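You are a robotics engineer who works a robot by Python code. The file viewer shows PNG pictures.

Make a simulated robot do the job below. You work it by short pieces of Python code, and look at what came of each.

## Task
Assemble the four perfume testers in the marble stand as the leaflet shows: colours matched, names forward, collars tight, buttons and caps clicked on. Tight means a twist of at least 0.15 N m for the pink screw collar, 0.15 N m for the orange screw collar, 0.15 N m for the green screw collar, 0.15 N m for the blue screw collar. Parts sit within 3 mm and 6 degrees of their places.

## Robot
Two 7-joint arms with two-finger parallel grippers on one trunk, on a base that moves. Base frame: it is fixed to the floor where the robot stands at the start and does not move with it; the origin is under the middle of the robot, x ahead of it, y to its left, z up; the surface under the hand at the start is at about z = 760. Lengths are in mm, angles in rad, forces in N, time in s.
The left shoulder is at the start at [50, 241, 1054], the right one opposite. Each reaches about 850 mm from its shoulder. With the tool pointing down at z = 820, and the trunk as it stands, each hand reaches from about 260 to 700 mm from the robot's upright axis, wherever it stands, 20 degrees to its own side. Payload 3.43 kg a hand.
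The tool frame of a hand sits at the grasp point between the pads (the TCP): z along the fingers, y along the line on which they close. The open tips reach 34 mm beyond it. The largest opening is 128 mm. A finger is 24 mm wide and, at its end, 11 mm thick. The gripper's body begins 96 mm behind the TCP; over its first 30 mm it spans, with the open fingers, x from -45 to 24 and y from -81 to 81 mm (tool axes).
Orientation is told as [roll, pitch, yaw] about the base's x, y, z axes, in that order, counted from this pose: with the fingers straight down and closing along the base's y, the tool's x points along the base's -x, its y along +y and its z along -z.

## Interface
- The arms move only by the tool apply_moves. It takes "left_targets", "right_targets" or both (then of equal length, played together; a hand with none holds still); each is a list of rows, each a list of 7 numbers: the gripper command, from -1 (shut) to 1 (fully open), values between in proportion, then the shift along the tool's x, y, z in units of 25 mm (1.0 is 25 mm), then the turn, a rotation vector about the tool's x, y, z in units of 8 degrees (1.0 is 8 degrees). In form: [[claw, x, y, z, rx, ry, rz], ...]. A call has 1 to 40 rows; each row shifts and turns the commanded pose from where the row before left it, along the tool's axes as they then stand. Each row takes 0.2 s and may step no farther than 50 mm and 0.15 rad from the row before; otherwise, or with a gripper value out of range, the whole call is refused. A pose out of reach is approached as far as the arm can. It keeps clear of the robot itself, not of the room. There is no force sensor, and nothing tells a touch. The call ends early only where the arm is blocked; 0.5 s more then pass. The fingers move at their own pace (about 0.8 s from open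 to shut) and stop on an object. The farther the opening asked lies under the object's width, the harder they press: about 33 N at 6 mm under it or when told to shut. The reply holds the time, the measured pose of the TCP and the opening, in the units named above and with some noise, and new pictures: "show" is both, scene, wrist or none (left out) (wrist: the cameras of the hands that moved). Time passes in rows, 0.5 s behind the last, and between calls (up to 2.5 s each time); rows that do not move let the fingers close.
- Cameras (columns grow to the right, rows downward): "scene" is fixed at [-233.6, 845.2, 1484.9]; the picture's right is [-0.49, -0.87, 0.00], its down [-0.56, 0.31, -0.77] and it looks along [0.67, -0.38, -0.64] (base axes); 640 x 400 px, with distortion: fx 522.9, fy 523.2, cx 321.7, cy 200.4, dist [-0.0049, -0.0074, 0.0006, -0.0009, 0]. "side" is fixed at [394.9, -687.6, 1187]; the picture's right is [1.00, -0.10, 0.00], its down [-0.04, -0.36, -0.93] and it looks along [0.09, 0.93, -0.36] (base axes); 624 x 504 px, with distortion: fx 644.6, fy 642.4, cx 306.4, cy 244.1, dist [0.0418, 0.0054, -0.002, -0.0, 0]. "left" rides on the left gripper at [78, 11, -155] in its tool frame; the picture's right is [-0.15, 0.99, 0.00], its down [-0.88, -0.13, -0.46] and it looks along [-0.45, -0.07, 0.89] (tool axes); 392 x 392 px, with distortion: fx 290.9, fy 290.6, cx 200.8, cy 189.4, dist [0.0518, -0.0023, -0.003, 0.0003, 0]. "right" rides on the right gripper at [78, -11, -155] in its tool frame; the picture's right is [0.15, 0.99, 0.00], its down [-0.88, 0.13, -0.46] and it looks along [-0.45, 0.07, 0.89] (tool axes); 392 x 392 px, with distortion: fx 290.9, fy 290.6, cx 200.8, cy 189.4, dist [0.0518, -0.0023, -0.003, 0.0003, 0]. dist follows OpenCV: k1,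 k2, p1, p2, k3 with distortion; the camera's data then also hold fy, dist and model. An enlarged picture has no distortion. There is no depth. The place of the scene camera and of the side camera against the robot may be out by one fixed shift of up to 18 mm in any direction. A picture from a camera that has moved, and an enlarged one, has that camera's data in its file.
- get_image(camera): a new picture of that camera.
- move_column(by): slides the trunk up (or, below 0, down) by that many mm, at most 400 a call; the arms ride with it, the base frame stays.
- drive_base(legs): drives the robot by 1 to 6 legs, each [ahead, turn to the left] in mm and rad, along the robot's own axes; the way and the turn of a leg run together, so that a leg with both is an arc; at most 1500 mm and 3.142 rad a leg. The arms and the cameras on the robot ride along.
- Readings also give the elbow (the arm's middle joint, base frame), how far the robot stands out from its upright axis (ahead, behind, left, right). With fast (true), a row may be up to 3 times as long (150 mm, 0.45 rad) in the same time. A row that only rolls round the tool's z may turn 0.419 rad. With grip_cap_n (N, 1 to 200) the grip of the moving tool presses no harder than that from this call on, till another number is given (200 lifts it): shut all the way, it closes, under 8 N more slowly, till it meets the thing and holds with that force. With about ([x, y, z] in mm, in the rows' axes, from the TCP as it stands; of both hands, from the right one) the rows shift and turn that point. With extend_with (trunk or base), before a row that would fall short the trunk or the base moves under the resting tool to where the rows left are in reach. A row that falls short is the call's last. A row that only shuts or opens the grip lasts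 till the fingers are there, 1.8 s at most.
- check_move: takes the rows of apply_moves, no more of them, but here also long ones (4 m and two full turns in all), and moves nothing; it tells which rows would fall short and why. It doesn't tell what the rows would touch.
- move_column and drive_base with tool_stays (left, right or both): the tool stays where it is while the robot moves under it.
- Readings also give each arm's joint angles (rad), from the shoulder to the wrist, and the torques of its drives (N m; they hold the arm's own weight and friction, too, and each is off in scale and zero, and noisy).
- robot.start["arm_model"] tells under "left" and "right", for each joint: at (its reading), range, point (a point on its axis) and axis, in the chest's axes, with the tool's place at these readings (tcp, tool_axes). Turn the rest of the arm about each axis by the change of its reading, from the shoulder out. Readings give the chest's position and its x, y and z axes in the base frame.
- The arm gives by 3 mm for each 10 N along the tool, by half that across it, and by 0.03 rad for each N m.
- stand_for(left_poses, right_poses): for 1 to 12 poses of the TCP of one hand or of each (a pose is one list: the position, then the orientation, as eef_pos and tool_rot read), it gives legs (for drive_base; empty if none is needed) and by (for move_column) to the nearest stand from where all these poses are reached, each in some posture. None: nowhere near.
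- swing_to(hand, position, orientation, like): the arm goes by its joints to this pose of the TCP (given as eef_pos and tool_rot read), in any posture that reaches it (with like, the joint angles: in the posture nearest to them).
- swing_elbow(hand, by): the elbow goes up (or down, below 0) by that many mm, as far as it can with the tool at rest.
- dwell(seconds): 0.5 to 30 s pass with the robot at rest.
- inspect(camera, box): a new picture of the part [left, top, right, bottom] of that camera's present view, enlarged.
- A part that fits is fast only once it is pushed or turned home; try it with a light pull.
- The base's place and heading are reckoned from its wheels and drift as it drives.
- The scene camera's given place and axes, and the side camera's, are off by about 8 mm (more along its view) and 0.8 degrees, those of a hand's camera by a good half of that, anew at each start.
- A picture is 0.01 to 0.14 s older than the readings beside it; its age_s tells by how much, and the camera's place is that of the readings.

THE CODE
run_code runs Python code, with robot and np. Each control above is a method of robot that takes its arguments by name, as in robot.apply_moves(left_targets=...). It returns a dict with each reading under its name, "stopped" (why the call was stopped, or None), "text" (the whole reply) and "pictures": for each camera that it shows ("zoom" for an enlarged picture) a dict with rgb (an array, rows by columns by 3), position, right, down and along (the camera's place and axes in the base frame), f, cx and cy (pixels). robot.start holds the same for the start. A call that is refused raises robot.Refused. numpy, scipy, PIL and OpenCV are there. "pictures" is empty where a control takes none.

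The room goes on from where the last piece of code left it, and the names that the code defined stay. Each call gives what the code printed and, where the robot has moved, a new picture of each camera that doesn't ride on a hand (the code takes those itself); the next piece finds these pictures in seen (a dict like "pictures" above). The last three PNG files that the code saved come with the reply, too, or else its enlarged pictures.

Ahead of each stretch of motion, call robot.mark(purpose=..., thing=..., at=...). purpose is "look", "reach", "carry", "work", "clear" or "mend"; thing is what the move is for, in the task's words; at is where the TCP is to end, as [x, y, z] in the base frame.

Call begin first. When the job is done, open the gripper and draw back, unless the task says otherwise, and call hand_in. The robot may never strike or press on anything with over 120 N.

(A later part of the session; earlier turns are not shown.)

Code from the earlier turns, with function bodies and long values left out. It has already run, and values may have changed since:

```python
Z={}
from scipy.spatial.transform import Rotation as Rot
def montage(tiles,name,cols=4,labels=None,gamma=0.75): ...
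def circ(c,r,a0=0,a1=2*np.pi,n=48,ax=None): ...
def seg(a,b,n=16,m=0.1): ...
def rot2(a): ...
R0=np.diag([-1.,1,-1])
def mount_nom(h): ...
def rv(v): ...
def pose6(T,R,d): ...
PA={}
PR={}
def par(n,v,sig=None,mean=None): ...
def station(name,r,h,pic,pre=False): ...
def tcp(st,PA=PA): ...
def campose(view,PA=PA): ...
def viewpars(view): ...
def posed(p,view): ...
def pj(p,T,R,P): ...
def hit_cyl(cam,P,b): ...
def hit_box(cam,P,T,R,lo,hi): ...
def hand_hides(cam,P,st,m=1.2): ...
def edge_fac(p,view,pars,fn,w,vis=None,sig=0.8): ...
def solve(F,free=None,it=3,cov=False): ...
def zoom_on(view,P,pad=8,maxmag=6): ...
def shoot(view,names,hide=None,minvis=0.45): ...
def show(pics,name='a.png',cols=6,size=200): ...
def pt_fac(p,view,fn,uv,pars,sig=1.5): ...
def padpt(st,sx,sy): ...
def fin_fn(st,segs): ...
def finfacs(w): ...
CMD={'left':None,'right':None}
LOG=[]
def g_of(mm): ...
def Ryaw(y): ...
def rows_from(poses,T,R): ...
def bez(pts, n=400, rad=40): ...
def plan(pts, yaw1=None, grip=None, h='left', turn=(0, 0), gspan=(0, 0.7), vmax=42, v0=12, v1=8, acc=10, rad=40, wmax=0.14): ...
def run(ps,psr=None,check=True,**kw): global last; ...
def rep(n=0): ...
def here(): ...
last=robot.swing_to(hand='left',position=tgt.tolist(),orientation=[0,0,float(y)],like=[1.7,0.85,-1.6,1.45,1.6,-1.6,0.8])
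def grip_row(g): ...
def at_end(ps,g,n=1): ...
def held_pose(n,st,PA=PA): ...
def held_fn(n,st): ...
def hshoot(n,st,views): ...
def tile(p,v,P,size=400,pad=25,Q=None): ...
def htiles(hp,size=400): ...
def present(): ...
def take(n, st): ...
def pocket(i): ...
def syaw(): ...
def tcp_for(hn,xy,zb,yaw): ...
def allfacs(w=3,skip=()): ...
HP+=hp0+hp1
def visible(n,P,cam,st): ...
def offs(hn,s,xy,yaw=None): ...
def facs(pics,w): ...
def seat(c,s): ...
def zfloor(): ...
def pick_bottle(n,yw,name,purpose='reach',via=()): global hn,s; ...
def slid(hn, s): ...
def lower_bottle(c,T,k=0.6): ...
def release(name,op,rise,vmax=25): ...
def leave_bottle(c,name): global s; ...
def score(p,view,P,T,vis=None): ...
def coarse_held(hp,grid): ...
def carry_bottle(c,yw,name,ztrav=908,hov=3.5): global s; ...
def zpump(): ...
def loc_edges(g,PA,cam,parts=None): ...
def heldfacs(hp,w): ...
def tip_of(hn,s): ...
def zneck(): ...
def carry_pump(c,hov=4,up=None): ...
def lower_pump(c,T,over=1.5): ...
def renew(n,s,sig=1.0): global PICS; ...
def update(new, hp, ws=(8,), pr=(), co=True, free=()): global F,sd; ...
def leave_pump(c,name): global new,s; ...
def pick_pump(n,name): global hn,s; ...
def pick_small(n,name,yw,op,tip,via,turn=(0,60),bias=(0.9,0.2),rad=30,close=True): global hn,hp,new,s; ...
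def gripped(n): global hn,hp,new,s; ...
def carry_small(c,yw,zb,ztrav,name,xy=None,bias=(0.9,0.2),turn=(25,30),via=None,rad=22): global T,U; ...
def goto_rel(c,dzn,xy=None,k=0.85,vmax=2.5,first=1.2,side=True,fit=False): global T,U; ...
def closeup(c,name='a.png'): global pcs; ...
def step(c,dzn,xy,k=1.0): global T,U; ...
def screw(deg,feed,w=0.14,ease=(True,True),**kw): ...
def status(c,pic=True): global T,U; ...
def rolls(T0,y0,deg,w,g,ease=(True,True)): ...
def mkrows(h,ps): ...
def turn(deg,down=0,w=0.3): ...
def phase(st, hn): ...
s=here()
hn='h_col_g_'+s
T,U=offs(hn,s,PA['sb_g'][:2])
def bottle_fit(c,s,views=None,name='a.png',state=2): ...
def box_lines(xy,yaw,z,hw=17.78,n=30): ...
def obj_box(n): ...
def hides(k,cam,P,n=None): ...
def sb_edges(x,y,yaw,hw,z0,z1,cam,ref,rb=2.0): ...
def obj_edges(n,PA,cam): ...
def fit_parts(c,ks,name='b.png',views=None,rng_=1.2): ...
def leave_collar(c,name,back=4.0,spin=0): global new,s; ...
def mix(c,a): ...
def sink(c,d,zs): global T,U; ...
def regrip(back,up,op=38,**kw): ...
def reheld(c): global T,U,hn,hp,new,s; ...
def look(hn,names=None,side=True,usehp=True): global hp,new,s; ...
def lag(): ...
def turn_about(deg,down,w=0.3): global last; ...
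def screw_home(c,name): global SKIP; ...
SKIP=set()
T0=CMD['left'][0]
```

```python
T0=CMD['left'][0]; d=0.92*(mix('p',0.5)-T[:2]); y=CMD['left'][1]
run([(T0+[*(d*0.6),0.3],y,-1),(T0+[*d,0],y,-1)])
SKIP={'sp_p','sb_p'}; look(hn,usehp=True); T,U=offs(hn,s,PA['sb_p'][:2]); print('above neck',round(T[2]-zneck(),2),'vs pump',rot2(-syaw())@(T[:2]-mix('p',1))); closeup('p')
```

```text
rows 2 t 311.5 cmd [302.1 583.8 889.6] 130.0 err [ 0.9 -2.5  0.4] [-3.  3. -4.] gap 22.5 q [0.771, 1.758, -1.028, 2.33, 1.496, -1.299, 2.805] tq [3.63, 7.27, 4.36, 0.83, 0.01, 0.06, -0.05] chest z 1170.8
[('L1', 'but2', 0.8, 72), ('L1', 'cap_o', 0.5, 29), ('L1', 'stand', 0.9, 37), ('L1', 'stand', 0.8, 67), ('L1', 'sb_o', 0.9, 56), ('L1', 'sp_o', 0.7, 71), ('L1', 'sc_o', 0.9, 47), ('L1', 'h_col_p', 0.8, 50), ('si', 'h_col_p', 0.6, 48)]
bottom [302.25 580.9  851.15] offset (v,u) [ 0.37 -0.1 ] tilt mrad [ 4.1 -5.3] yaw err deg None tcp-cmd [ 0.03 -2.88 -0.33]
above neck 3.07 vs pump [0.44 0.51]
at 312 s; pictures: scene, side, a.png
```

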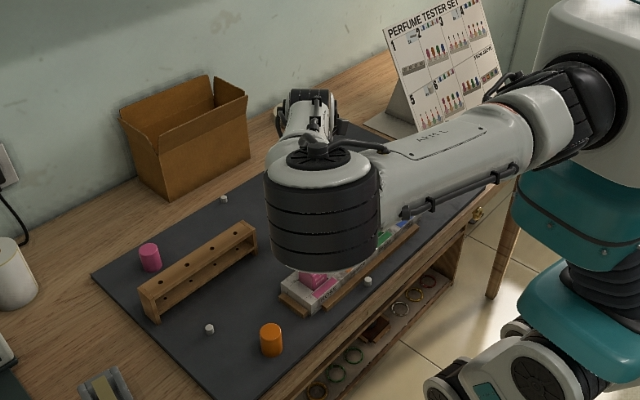

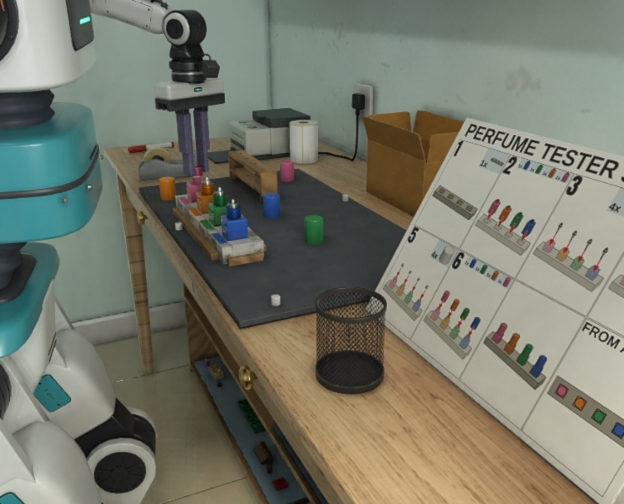

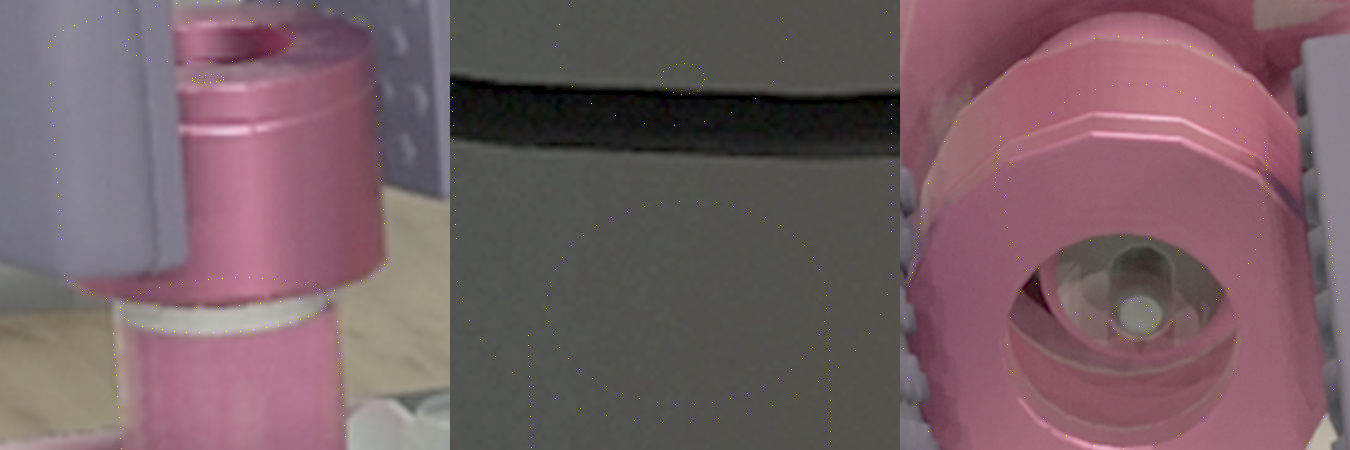

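```python
z=sink('p',[-0.5,0.1],(1.1,2.3)); closeup('p')
```

```text
rows 2 t 312.2 cmd [301.6 583.7 887.3] 130.0 err [ 0.3 -2.4  1.6] [-3.  3. -4.] gap 22.5 q [0.77, 1.758, -1.031, 2.332, 1.492, -1.293, 2.806] tq [3.32, 6.59, 4.51, 0.02, 0.02, 0.05, -0.05] chest z 1170.8
[('L1', 'but2', 0.8, 72), ('L1', 'cap_o', 0.5, 28), ('L1', 'stand', 0.8, 37), ('L1', 'stand', 0.7, 67), ('L1', 'sb_o', 1.2, 61), ('L1', 'sp_o', 0.8, 64), ('L1', 'sc_o', 0.7, 60)]
bottom [301.8  580.86 850.  ] offset (v,u) [-0.08 -0.01] tilt mrad [ 2.3 -6.3] yaw err deg None tcp-cmd [ 0.01 -2.9   0.82]
above neck 1.92
at 312 s; pictures: scene, side, a.png
```

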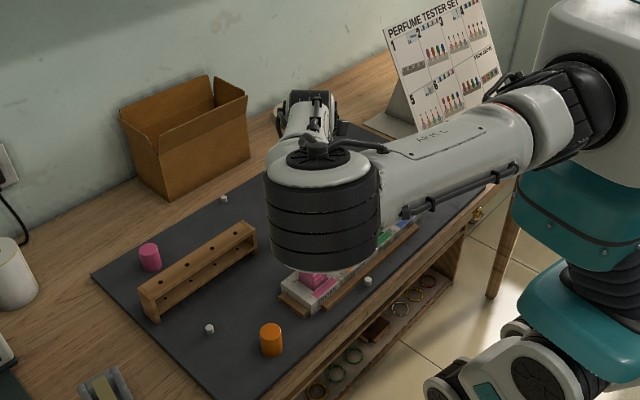

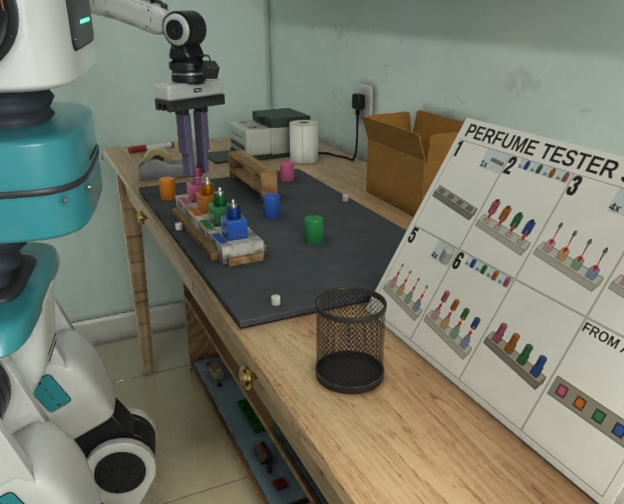

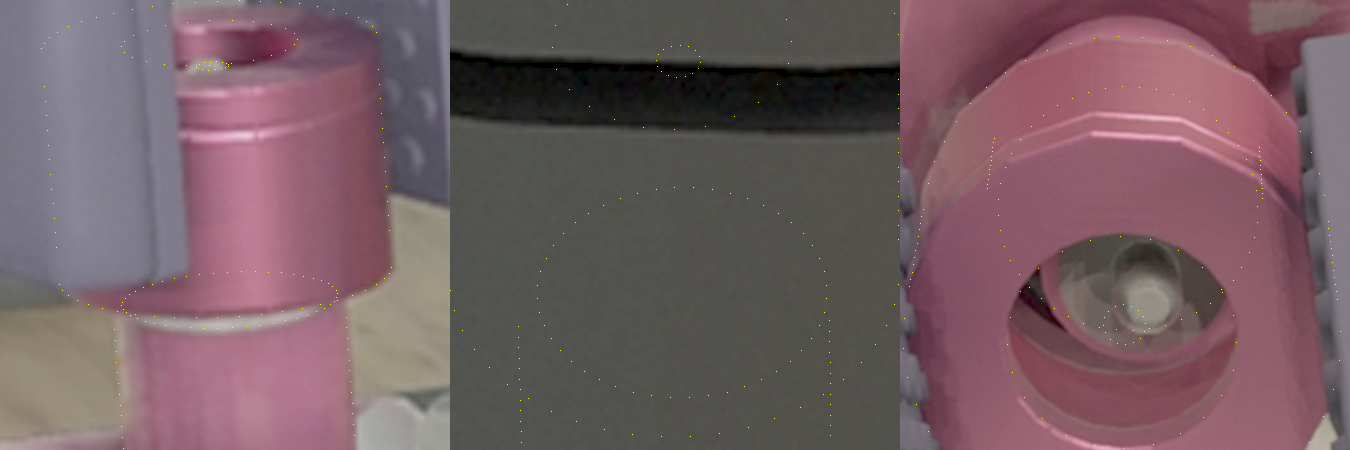

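```python
z=sink('p',[-0.2,-0.55],(-0.2,0.2)); closeup('p')
```

```text
rows 2 t 312.7 cmd [301.6 583.1 887.1] 130.0 err [-0.1 -3.   1.5] [-5.  3. -4.] gap 22.5 q [0.77, 1.758, -1.031, 2.335, 1.491, -1.293, 2.81] tq [3.46, 6.72, 4.43, 0.13, 0.07, 0.01, -0.04] chest z 1170.8
[('L1', 'but2', 0.8, 72), ('L1', 'cap_o', 0.5, 28), ('L1', 'stand', 0.7, 36), ('L1', 'stand', 0.7, 67), ('L1', 'sb_o', 1.1, 62), ('L1', 'sp_o', 0.7, 59), ('L1', 'sc_o', 0.9, 63)]
bottom [301.32 580.03 849.93] offset (v,u) [-0.78 -0.65] tilt mrad [ 2.4 -6.8] yaw err deg None tcp-cmd [-0.43 -3.16  0.95]
above neck 1.85
at 313 s; pictures: scene, side, a.png
```

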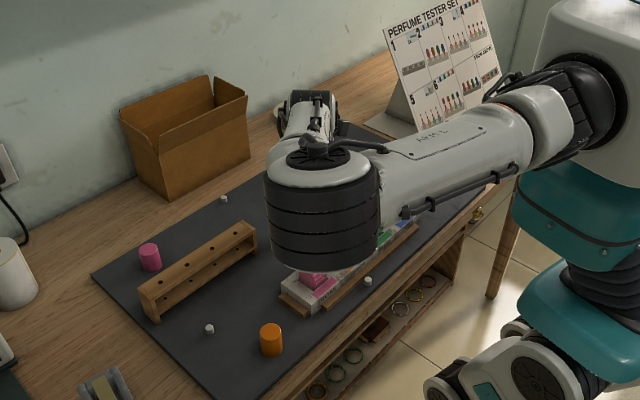

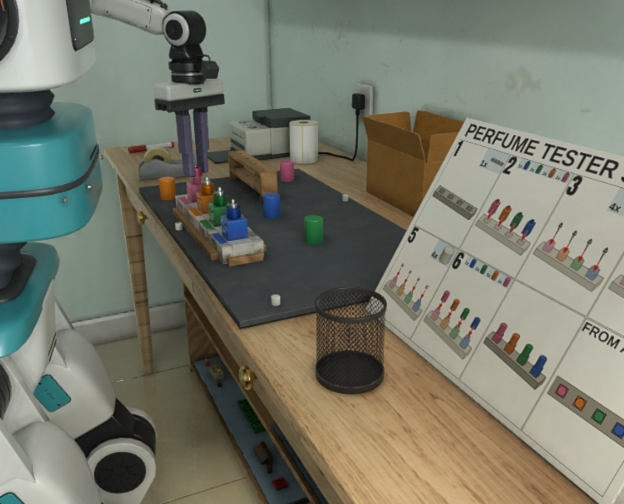

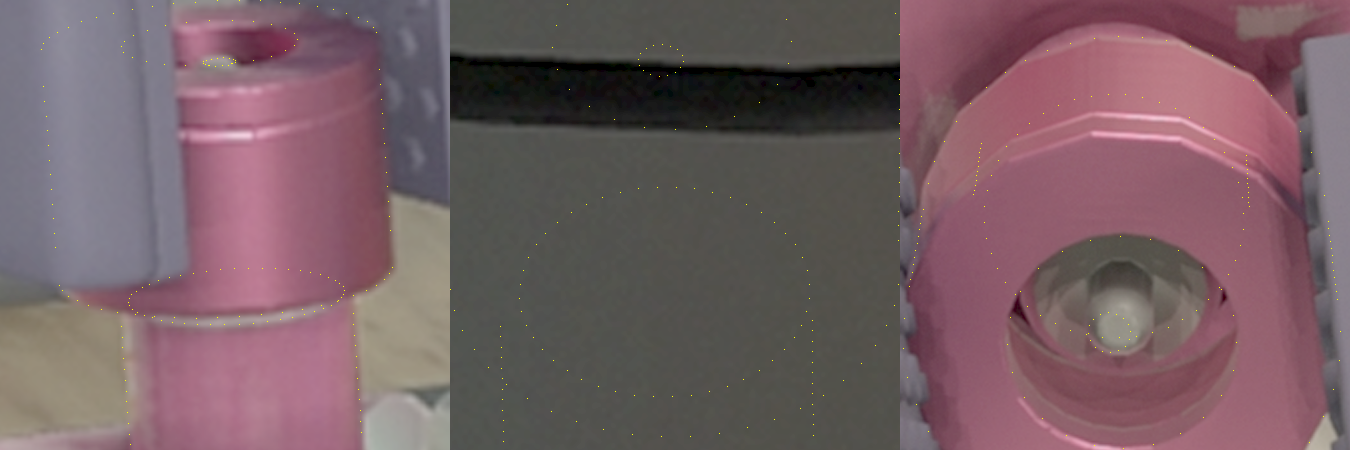

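```python
z=sink('p',[0.3,0.1],(0.6,1.3)); closeup('p')
```

```text
rows 2 t 313.3 cmd [301.9 583.3 885.8] 130.0 err [-0.8 -3.6  2. ] [-3.  3. -4.] gap 22.5 q [0.766, 1.752, -1.031, 2.332, 1.485, -1.293, 2.812] tq [3.36, 7.05, 4.26, 0.42, -0.08, 0.09, -0.03] chest z 1170.8
[('L1', 'but2', 0.7, 71), ('L1', 'cap_o', 0.5, 26), ('L1', 'stand', 0.7, 36), ('L1', 'stand', 0.6, 66), ('L1', 'sb_o', 1.1, 62), ('L1', 'sp_o', 1.3, 72), ('L1', 'sc_o', 0.8, 65)]
bottom [302.   579.63 848.35] offset (v,u) [-0.26 -1.24] tilt mrad [ 1.6 -5.5] yaw err deg None tcp-cmd [-0.04 -3.7   0.67]
above neck 0.27
at 313 s; pictures: scene, side, a.png
```

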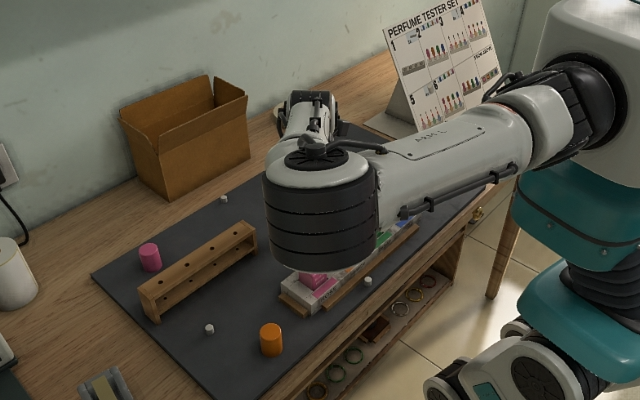

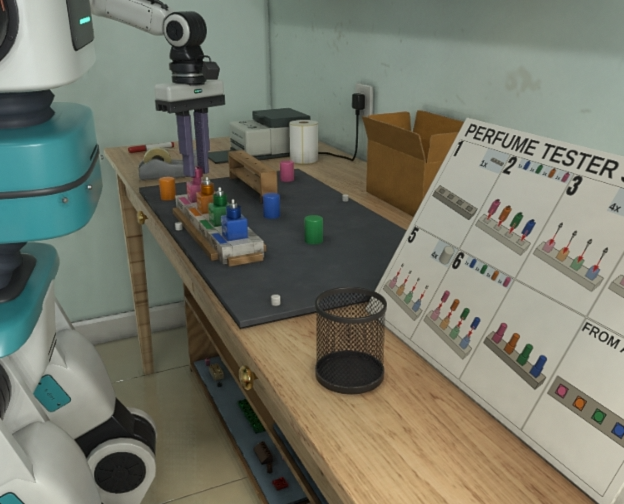

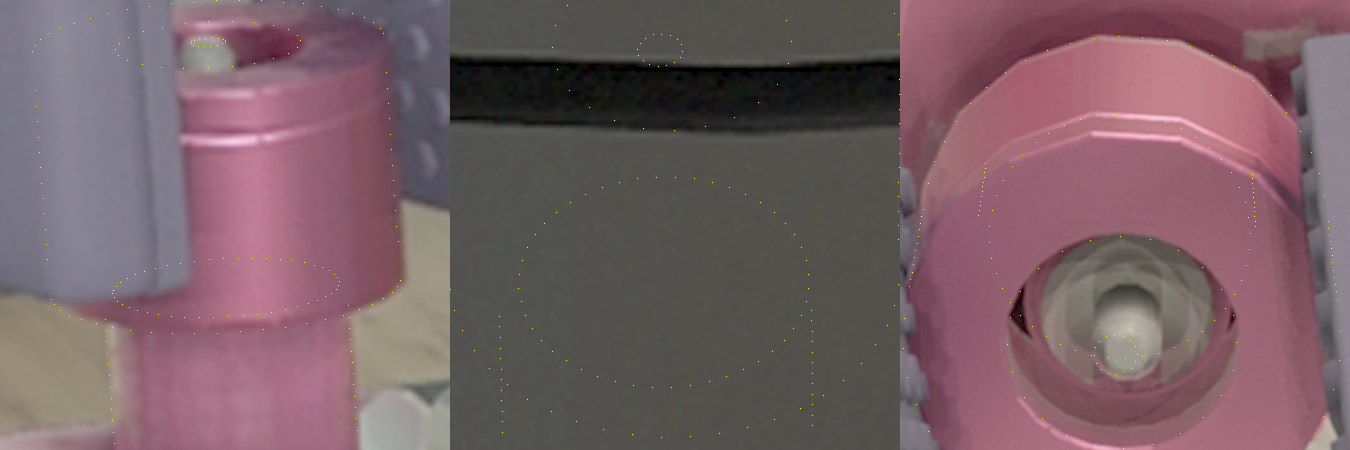

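```python
z=sink('p',[0.1,0.9],(0.0,1.0,2.5,4.2))
if z<-2.6: z=sink('p',-0.5*(rot2(-syaw())@(T[:2]-mix('p',0.3))),np.linspace(0,z+9.6,5)[1:])
closeup('p')
```

```text
rows 4 t 314.4 cmd [301.7 584.2 881.6] 130.0 err [ 0.1 -3.8  1.8] [-3.  3. -4.] gap 22.5 q [0.757, 1.751, -1.042, 2.328, 1.475, -1.279, 2.81] tq [3.65, 6.48, 4.46, 0.62, -0.06, 0.03, 0.03] chest z 1170.8
[('L1', 'but2', 0.8, 72), ('L1', 'cap_o', 0.4, 25), ('L1', 'stand', 0.8, 39), ('L1', 'stand', 0.7, 66), ('L1', 'sb_o', 1.1, 58), ('L1', 'sp_o', 0.7, 69), ('L1', 'sc_o', 1.1, 55)]
bottom [301.67 580.73 843.91] offset (v,u) [-0.24 -0.09] tilt mrad [ 3.6 -5.4] yaw err deg None tcp-cmd [-0.12 -3.48  0.43]
above neck -4.17
rows 4 t 315.4 cmd [301.8 584.2 876.2] 130.0 err [-0.8 -2.8  2.9] [-3.  3. -4.] gap 22.5 q [0.75, 1.747, -1.049, 2.327, 1.463, -1.271, 2.813] tq [2.12, 6.33, 3.11, 0.85, -0.04, 0.29, 0.04] chest z 1170.9
[('L1', 'but2', 0.7, 72), ('L1', 'cap_o', 0.4, 23), ('L1', 'stand', 0.6, 40), ('L1', 'stand', 0.7, 66), ('L1', 'sb_o', 1.1, 62), ('L1', 'sp_o', 0.8, 72), ('L1', 'sc_o', 0.9, 58)]
bottom [301.26 580.33 840.33] offset (v,u) [-0.75 -0.35] tilt mrad [ 3.9 -5.5] yaw err deg None tcp-cmd [-0.63 -3.87  2.28]
above neck -7.75
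at 315 s; pictures: scene, side, a.png
```

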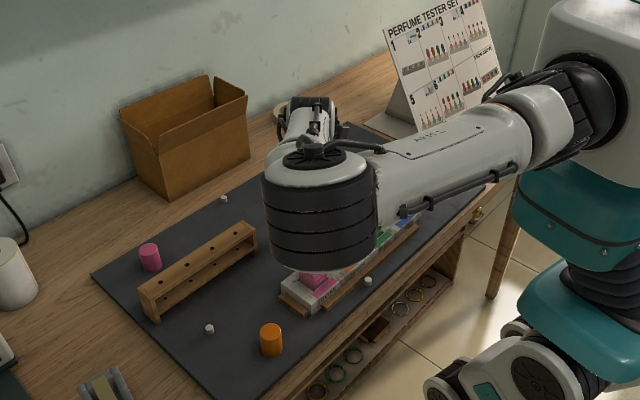

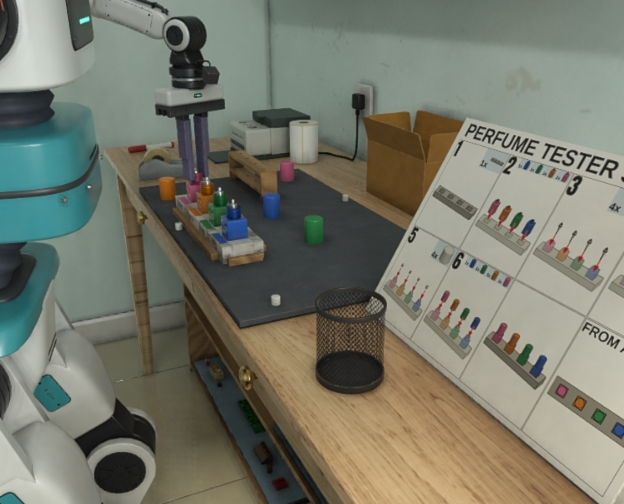

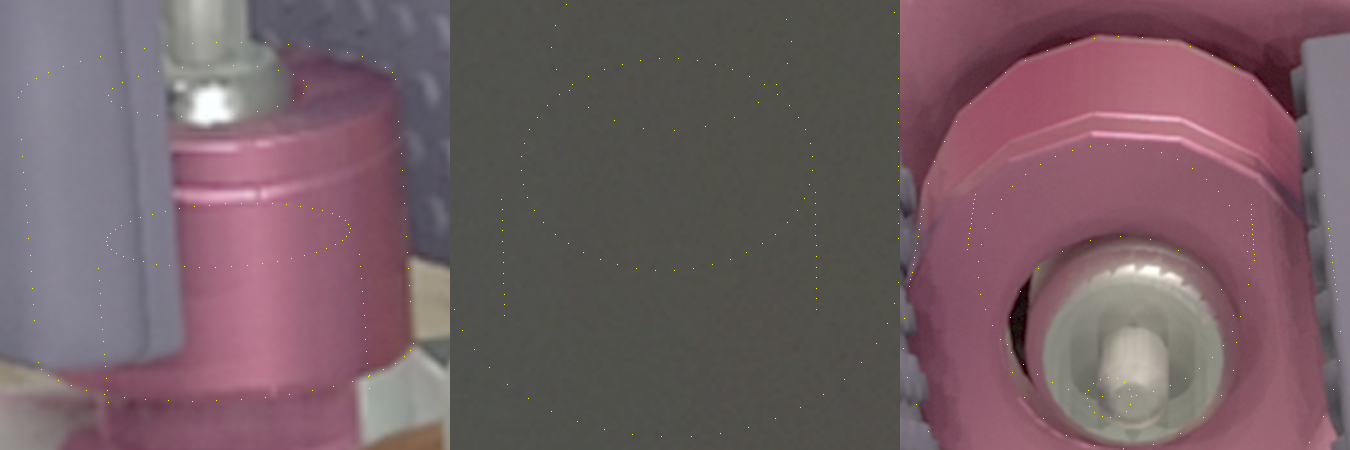

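```python
CMD['left']=(CMD['left'][0]+[-0.8,-3.5,0],CMD['left'][1]-0.004)
screw_home('p','pink collar')
```

```text
rows 21 t 320.1 cmd [301.  580.7 875.2] -195.2 err [2.1 0.7 2.4] [0. 4. 5.] gap 22.5 q [0.675, 1.752, -0.99, 2.323, 1.464, -1.248, -2.852] tq [2.03, 6.74, 3.23, 0.21, 0.11, -0.28, -0.04] chest z 1171.3
[('L1', 'but2', 0.7, 72), ('L1', 'but3', 0.5, 72), ('L1', 'stand', 0.9, 41), ('L1', 'stand', 0.8, 64), ('L1', 'sb_o', 0.7, 40), ('L1', 'sp_o', 0.8, 82), ('L1', 'sc_o', 1.2, 54)]
bottom [302.08 580.88 839.5 ] offset (v,u) [ 0.19 -0.07] tilt mrad [3.8 0.5] yaw err deg None tcp-cmd [0.9  0.26 2.45]
above neck -8.58 tq7 -0.04
Traceback (most recent call last):
  File "code104", line 3, in <module>
    screw_home('p','pink collar')
    ~~~~~~~~~~^^^^^^^^^^^^^^^^^^^
  File "code96", line 19, in screw_home
    assert T[2]-zneck()<-8.7
           ^^^^^^^^^^^^^^^^^
AssertionError
at 320 s; pictures: scene, side, 1623_zoom.png, 1624_zoom.png, 1625_zoom.png
```

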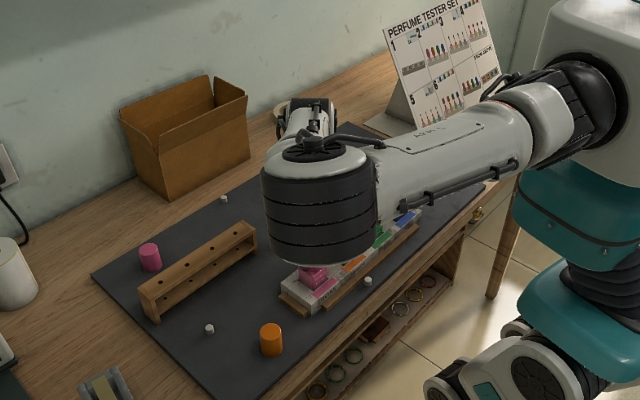

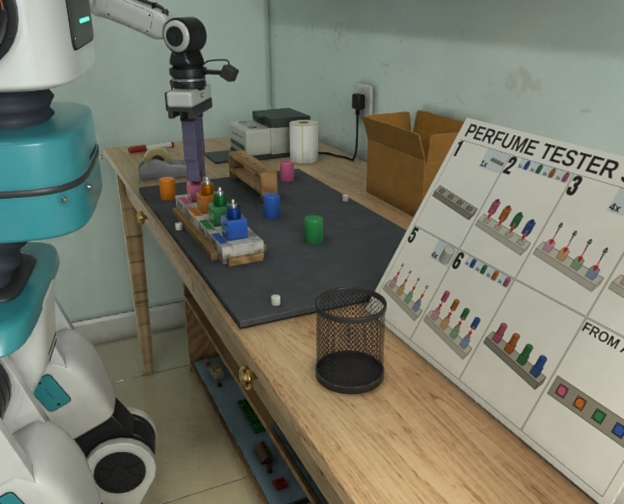

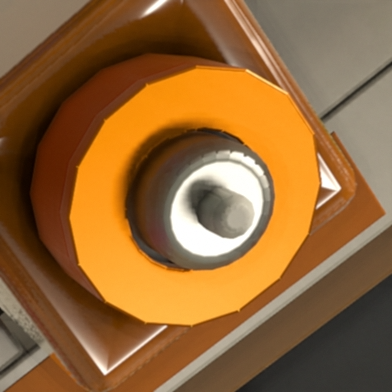

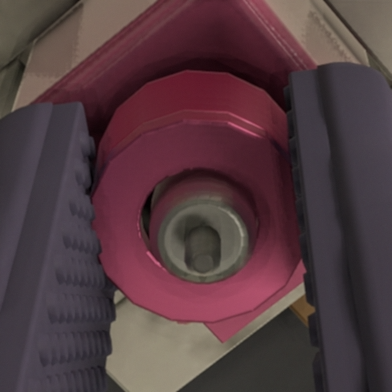

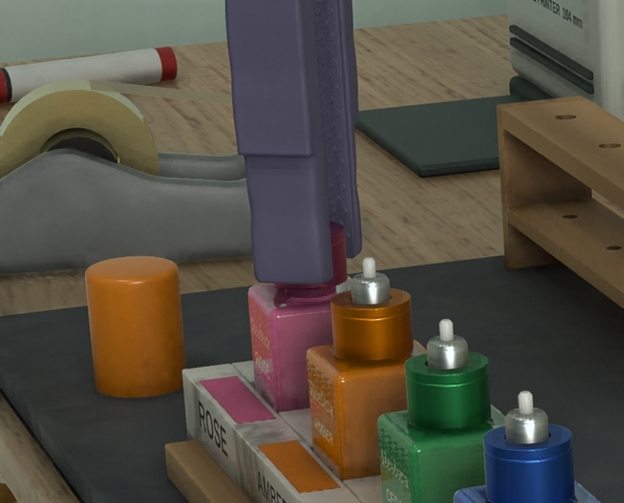

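```python
c='p'
for k in range(2):
    regrip(325,max(0,lag())); reheld(c); turn_about(325,1.8); status(c,False)
    assert last['left_joint torques'][6]>-0.2
regrip(290,max(0,lag())); reheld(c); closeup(c)
```

```text
rows 19 t 325.2 cmd [301.1 580.7 876.8] 129.8 err [1.6 0.6 0.8] [ 2. -4.  5.] gap 23.6 q [0.737, 1.744, -1.028, 2.323, 1.471, -1.279, 2.817] tq [3.99, 6.9, 4.44, 0.61, 0.07, -0.03, -0.06] chest z 1169.5
[('L1', 'but2', 1.0, 72), ('L1', 'cap_o', 0.5, 23), ('L1', 'stand', 1.0, 40), ('L1', 'stand', 0.9, 66), ('L1', 'sb_o', 1.0, 63), ('L1', 'sp_o', 0.8, 79), ('L1', 'sc_o', 0.9, 43)]
[('L1', 'but2', 0.8, 72), ('L1', 'cap_o', 0.5, 23), ('L1', 'stand', 0.8, 40), ('L1', 'stand', 0.7, 66), ('L1', 'sb_o', 1.0, 57), ('L1', 'sp_o', 0.7, 73), ('L1', 'sc_o', 1.0, 49), ('L1', 'h_col_p_L112', 0.5, 31), ('si', 'h_col_p_L112', 0.7, 38)]
h_col_p_L112 [ -0.52  -0.04 -37.63   0.1    2.27  -0.  ] [0.08 0.06 0.2  6.35 6.36 1.  ]
bottom [301.6  580.25 839.35] offset (v,u) [-0.45 -0.52] tilt mrad [4. 1.] yaw err deg None tcp-cmd [ 0.38 -0.09  0.17]
above neck -8.73
rows 21 t 329.8 cmd [300.9 580.4 875. ] -195.2 err [-0.   0.7  1.5] [ 1. -6. -1.] gap 22.6 q [0.696, 1.738, -1.005, 2.318, 1.463, -1.269, -2.855] tq [4.59, 6.7, 5.19, 0.18, -0.03, 0.22, -0.06] chest z 1172.4
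[('L1', 'but2', 0.9, 69), ('L1', 'but3', 0.5, 72), ('L1', 'stand', 0.6, 44), ('L1', 'stand', 0.5, 64), ('L1', 'sb_o', 1.2, 40), ('L1', 'sp_o', 0.9, 51), ('L1', 'sc_o', 0.9, 51)]
bottom [301.53 580.79 838.79] offset (v,u) [-0.35  0.01] tilt mrad [1.7 2.5] yaw err deg None tcp-cmd [0.26 0.54 1.4 ]
above neck -9.29 tq7 -0.06
rows 19 t 334.7 cmd [301.4 580.3 875.6] 129.8 err [0.7 1.  1.6] [ 2. -1.  4.] gap 23.6 q [0.764, 1.735, -1.066, 2.32, 1.456, -1.278, 2.82] tq [4.17, 6.4, 4.56, 0.49, 0.0, 0.04, -0.02] chest z 1172.0
[('L1', 'but2', 0.8, 72), ('L1', 'cap_o', 0.4, 22), ('L1', 'stand', 0.9, 38), ('L1', 'stand', 0.8, 65), ('L1', 'sb_o', 0.8, 68), ('L1', 'sp_o', 0.7, 68), ('L1', 'sc_o', 1.1, 61)]
[('L1', 'but2', 0.8, 72), ('L1', 'cap_o', 0.4, 22), ('L1', 'stand', 0.9, 38), ('L1', 'stand', 0.8, 65), ('L1', 'sb_o', 0.8, 68), ('L1', 'sp_o', 0.7, 68), ('L1', 'sc_o', 1.0, 57), ('L1', 'h_col_p_L114', 0.5, 33), ('si', 'h_col_p_L114', 0.8, 30)]
h_col_p_L114 [ -1.22  -0.02 -37.68   5.2    2.62  -0.  ] [0.08 0.07 0.19 5.14 5.15 1.  ]
bottom [302.73 579.91 837.91] offset (v,u) [ 0.52 -1.19] tilt mrad [6.  4.5] yaw err deg None tcp-cmd [ 0.64  0.49 -0.03]
above neck -10.17
rows 21 t 339.3 cmd [301.  579.7 873.8] -195.2 err [ 1.1 -0.5  0.8] [-3. -1. -8.] gap 23.6 q [0.661, 1.747, -0.972, 2.327, 1.459, -1.257, -2.854] tq [2.9, 6.66, 4.08, 0.58, 0.2, 0.28, -0.06] chest z 1168.7
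[('L1', 'but2', 0.8, 71), ('L1', 'but3', 0.5, 72), ('L1', 'stand', 1.0, 41), ('L1', 'stand', 0.9, 62), ('L1', 'sb_o', 0.6, 38), ('L1', 'sp_o', 0.6, 79), ('L1', 'sc_o', 1.3, 54)]
bottom [303.04 579.79 837.01] offset (v,u) [ 0.78 -1.4 ] tilt mrad [-0.9  2.6] yaw err deg None tcp-cmd [0.83 0.28 0.87]
above neck -11.07 tq7 -0.06
rows 18 t 344.0 cmd [302.2 579.4 873.9] 94.8 err [0.6 0.6 0.6] [ 0. -1.  1.] gap 24.1 q [0.756, 1.731, -1.058, 2.32, 1.452, -1.279, 2.21] tq [4.26, 6.23, 4.64, 0.52, -0.06, 0.09, -0.06] chest z 1169.2
[('L1', 'but2', 1.2, 72), ('L1', 'cap_b', 0.5, 47), ('L1', 'stand', 0.6, 36), ('L1', 'stand', 0.6, 55), ('L1', 'sb_o', 1.0, 69), ('L1', 'sp_o', 0.6, 84), ('L1', 'sc_o', 0.9, 69)]
[('L1', 'but2', 1.2, 72), ('L1', 'cap_b', 0.6, 47), ('L1', 'stand', 0.6, 36), ('L1', 'stand', 0.6, 55), ('L1', 'sb_o', 1.0, 69), ('L1', 'sp_o', 0.6, 86), ('L1', 'sc_o', 0.9, 69), ('L1', 'h_col_p_L116', 0.6, 31), ('si', 'h_col_p_L116', 1.0, 30)]
h_col_p_L116 [ -0.08  -0.06 -37.43   1.46   4.77   0.  ] [0.08 0.06 0.2  5.41 6.02 1.  ]
bottom [302.46 579.93 836.29] offset (v,u) [ 0.26 -1.09] tilt mrad [1.3 3. ] yaw err deg None tcp-cmd [ 0.18  0.54 -0.16]
above neck -11.79
at 344 s; pictures: scene, side, a.png
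```

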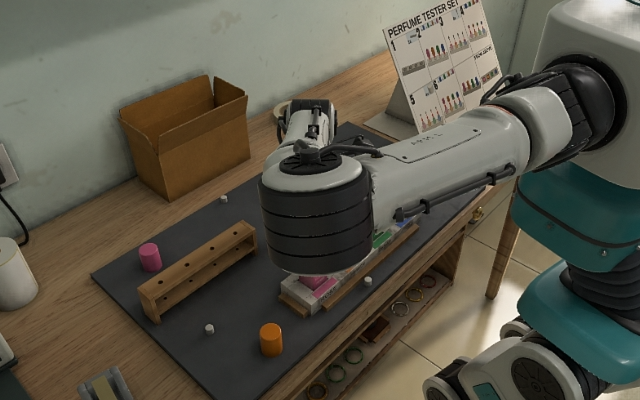

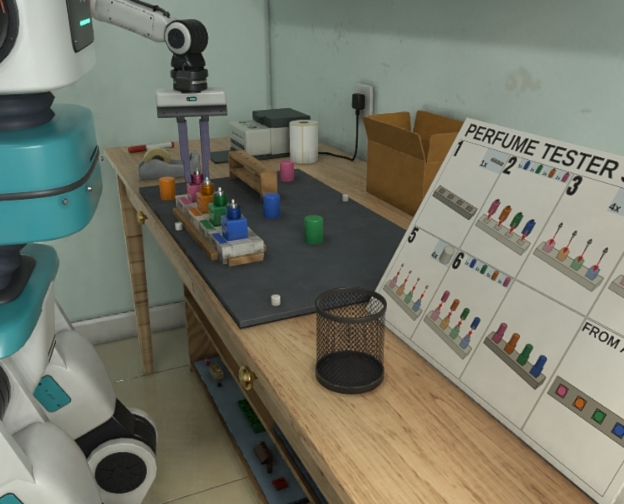

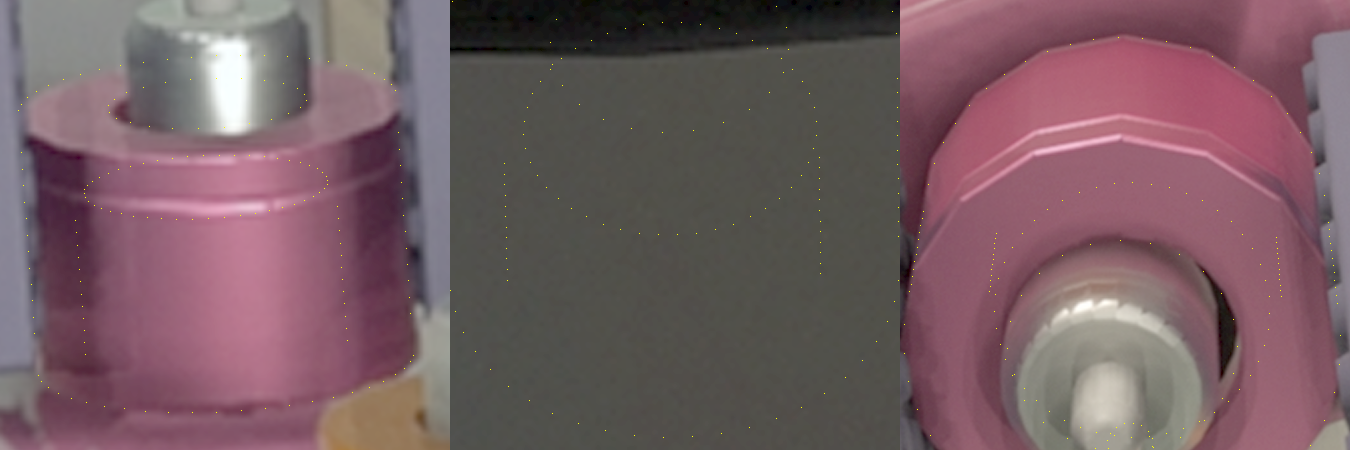

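```python
turn_about(135,0.9); status(c,False); tot=1110
while last['left_joint torques'][6]>-0.285 and tot<1165:
    turn(8,0,0.14); tot+=8; print(tot)
status(c)
```

```text
rows 10 t 346.4 cmd [302.4 579.3 873. ] -40.2 err [-0.4  1.5  1.5] [ 0. -2.  7.] gap 23.9 q [0.665, 1.745, -0.983, 2.32, 1.463, -1.251, -0.143] tq [4.2, 6.51, 4.99, 0.96, -0.08, 0.68, -0.32] chest z 1169.2
[('L1', 'but2', 0.6, 72), ('L1', 'stand', 0.8, 48), ('L1', 'sb_o', 0.5, 18)]
bottom [301.97 580.55 836.35] offset (v,u) [-0.01 -0.35] tilt mrad [ 2.4 -3.2] yaw err deg None tcp-cmd [-0.33  1.27  0.8 ]
above neck -11.73 tq7 -0.32
[('L1', 'but2', 0.6, 72), ('L1', 'stand', 0.7, 48), ('L1', 'sb_o', 0.5, 18)]
bottom [301.97 580.56 836.37] offset (v,u) [-0.   -0.34] tilt mrad [ 2.4 -3.2] yaw err deg None tcp-cmd [-0.33  1.28  0.82]
above neck -11.71 tq7 -0.32
at 346 s; pictures: scene, side, a.png
```

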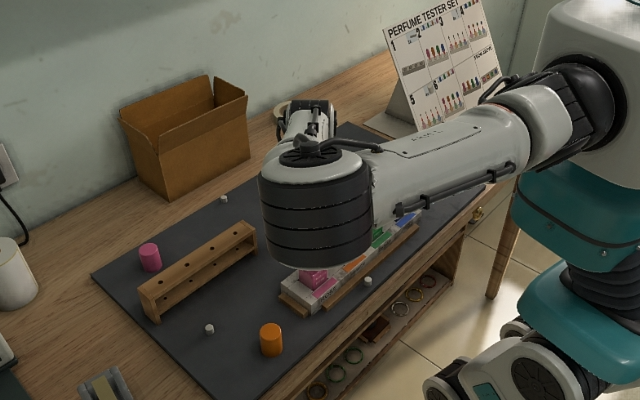

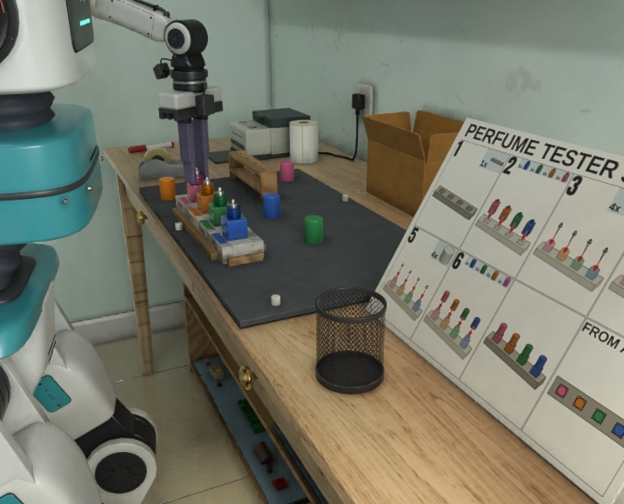

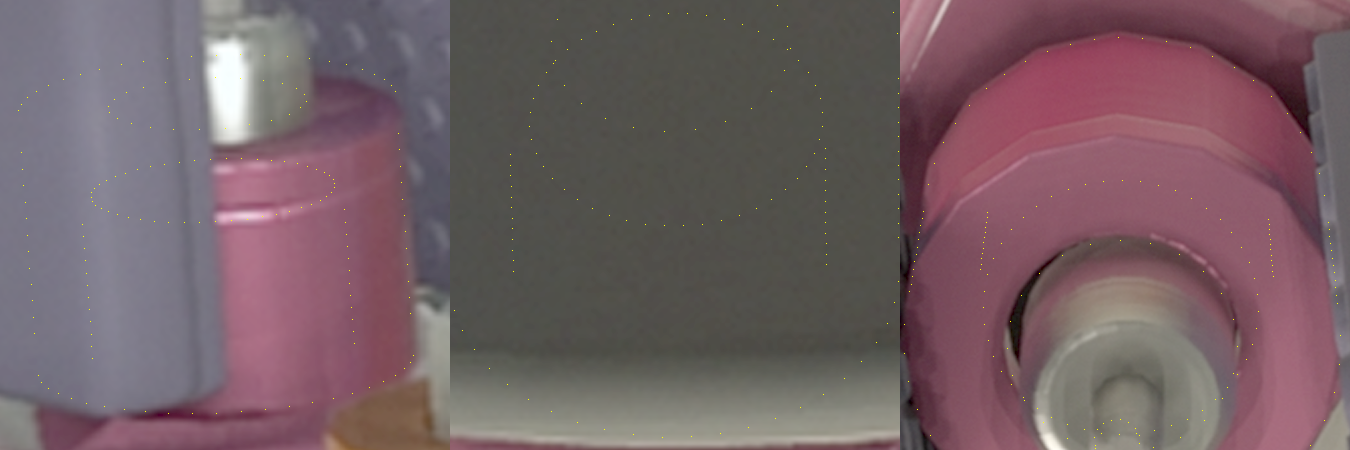

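```python
SKIP=set()
leave_collar('p','pink collar',3.7,-8)
Tt,R=tcp(s); U_=R@R0; print('yaw err',np.arctan2(U_[1,0],U_[0,0])-CMD['left'][1],'pos err',Tt-CMD['left'][0],'tilt',U_[:2,2])
p=zoom_on(s,circ([*PA['but2'][:2],775],30)[0]); q=posed(p,s); Z['but2']=(p,s)
zm=PA['zm'][0]; f=lambda v,u,z:np.r_[PA['stand'][:2]+rot2(syaw())@[v,u],z]
E=np.vstack([seg(f(v,10,z),f(v,70,z),30)[0] for v,z in [(-48,zm+12),(-48,zm),(-36,zm+30)]])
p2=zoom_on('side',circ([*PA['but2'][:2],775],30)[0])
montage([tile(p,s,E,560,Q=circ([*PA['but2'][:2],775],30)[0]),tile(p2,'side',E,560,Q=circ([*PA['but2'][:2],775],30)[0])],'a.png',2)
print(rot2(-syaw())@(PA['but2'][:2]-PA['stand'][:2]))
```

```text
rows 2 t 347.0 cmd [302.4 579.3 873. ] -36.5 err [1.4 1.8 1.2] [-1.  6. -5.] gap 23.9 q [0.665, 1.735, -0.976, 2.318, 1.459, -1.267, -0.086] tq [4.78, 6.67, 4.97, 0.09, 0.06, 0.33, 0.06] chest z 1169.2
rows 5 t 348.6 cmd [302.4 579.3 917. ] -44.5 err [-0.8  0.2  0.9] [ 2. -2. -3.] gap 41.8 q [0.791, 1.782, -0.935, 2.349, 1.583, -1.37, -0.25] tq [3.86, 6.93, 4.61, -0.2, 0.06, -0.1, -0.07] chest z 1169.2
[('L1', 'but2', 0.6, 49), ('L1', 'stand', 0.4, 47), ('L1', 'stand', 0.3, 25), ('L1', 'sb_o', 0.5, 26), ('L1', 'sp_o', 0.7, 72), ('L1', 'sc_o', 0.8, 32)]
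sc_p in pocket [ 0.7  -0.36] z -12.69 [(0.9, 70), (0.6, 53)]
sp_p in pocket [ 1.3  -0.77] z -0.11 [(0.5, 90), (0.4, 86)]
sb_p in pocket [ 0.68 -0.61] yaw 0.12 [(0.6, 46), (0.3, 15)]
yaw err -0.0019016789980507154 pos err [ 0.23 -1.06 -0.04] tilt [-0.  0.]
[-59.89  40.08]
at 349 s; pictures: scene, side, b.png, a.png
```

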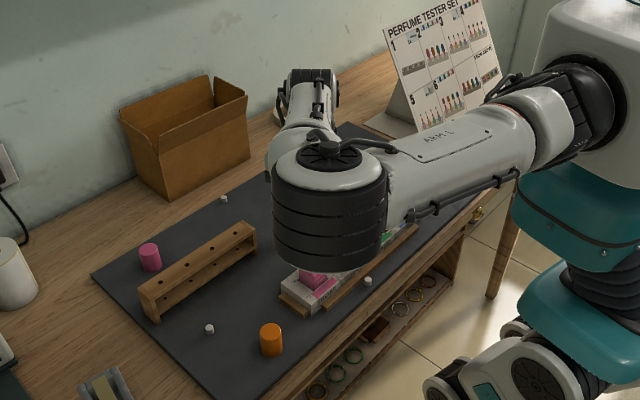

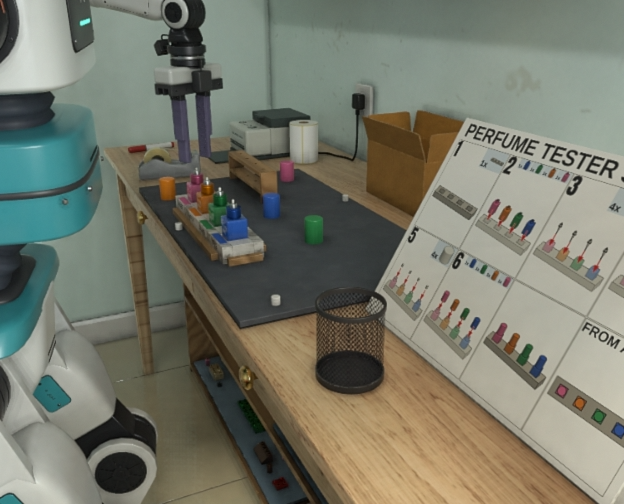

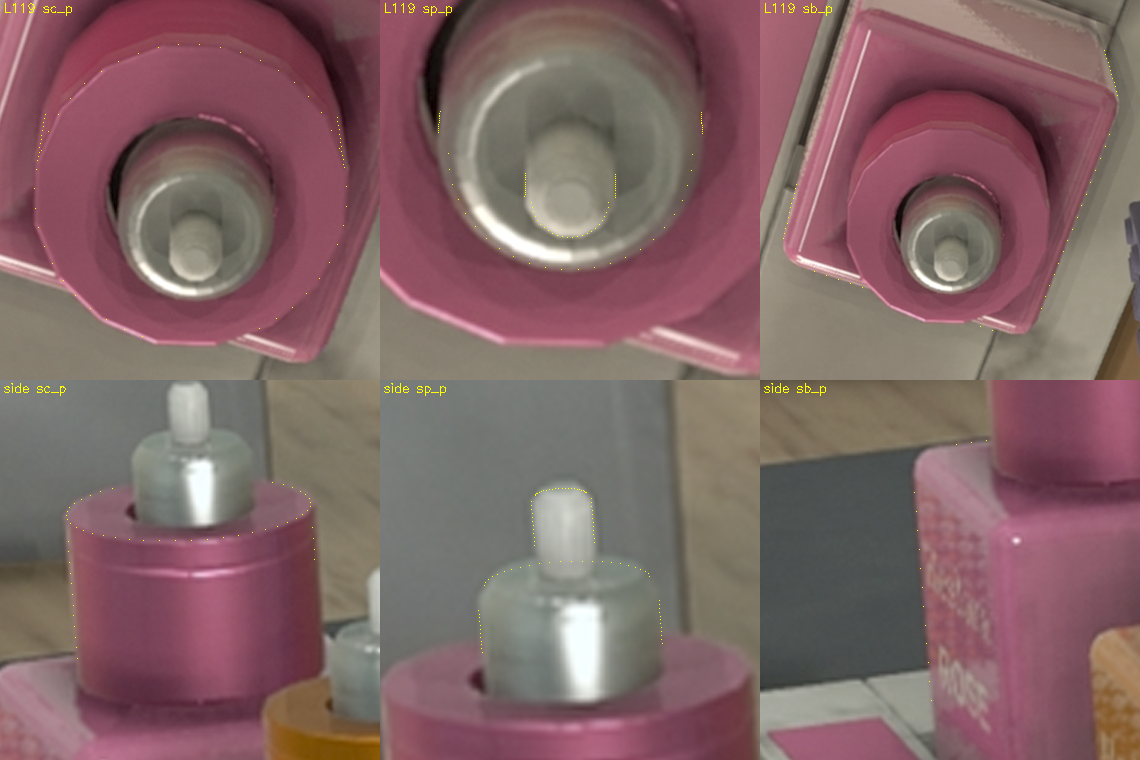

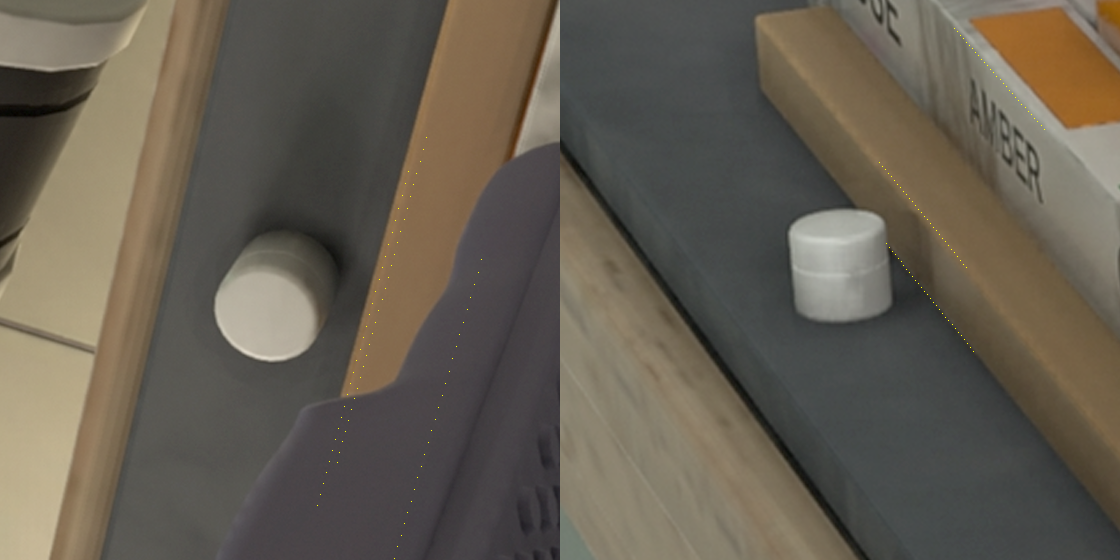

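```python
CMD['left']=(CMD['left'][0]+[0,-0.3,0],CMD['left'][1]-0.002)
T0=CMD['left'][0]
pick_small('but3','button for the pink tester',np.radians(-70),30,4.0,lambda t:[[*t[:2],T0[2]-16]],turn=(0,50),rad=50,bias=(0.0,0.3))
```

```text
rows 15 t 352.3 cmd [310.2 766.8 807.9] -70.0 err [ 1.4  0.2 -0.3] [ 3.  1. -2.] gap 11.5 q [0.661, 1.71, -1.185, 1.662, 1.644, -1.044, -1.353] tq [4.63, 10.32, 5.03, -0.47, -0.01, -0.01, -0.02] chest z 1169.2
[('L1', 'cap_o', 0.6, 51)]
in hand [  0.3   -0.65 -37.6 ]
[('L1', 'cap_o', 0.6, 51), ('L1', 'h_but3', 0.2, 19)]
h_but3 [  0.21  -0.1  -37.17   3.53  25.41  -0.  ] [ 0.18  0.09  0.54 13.82 10.69  1.  ]
at 352 s; pictures: scene, side, a.png
```

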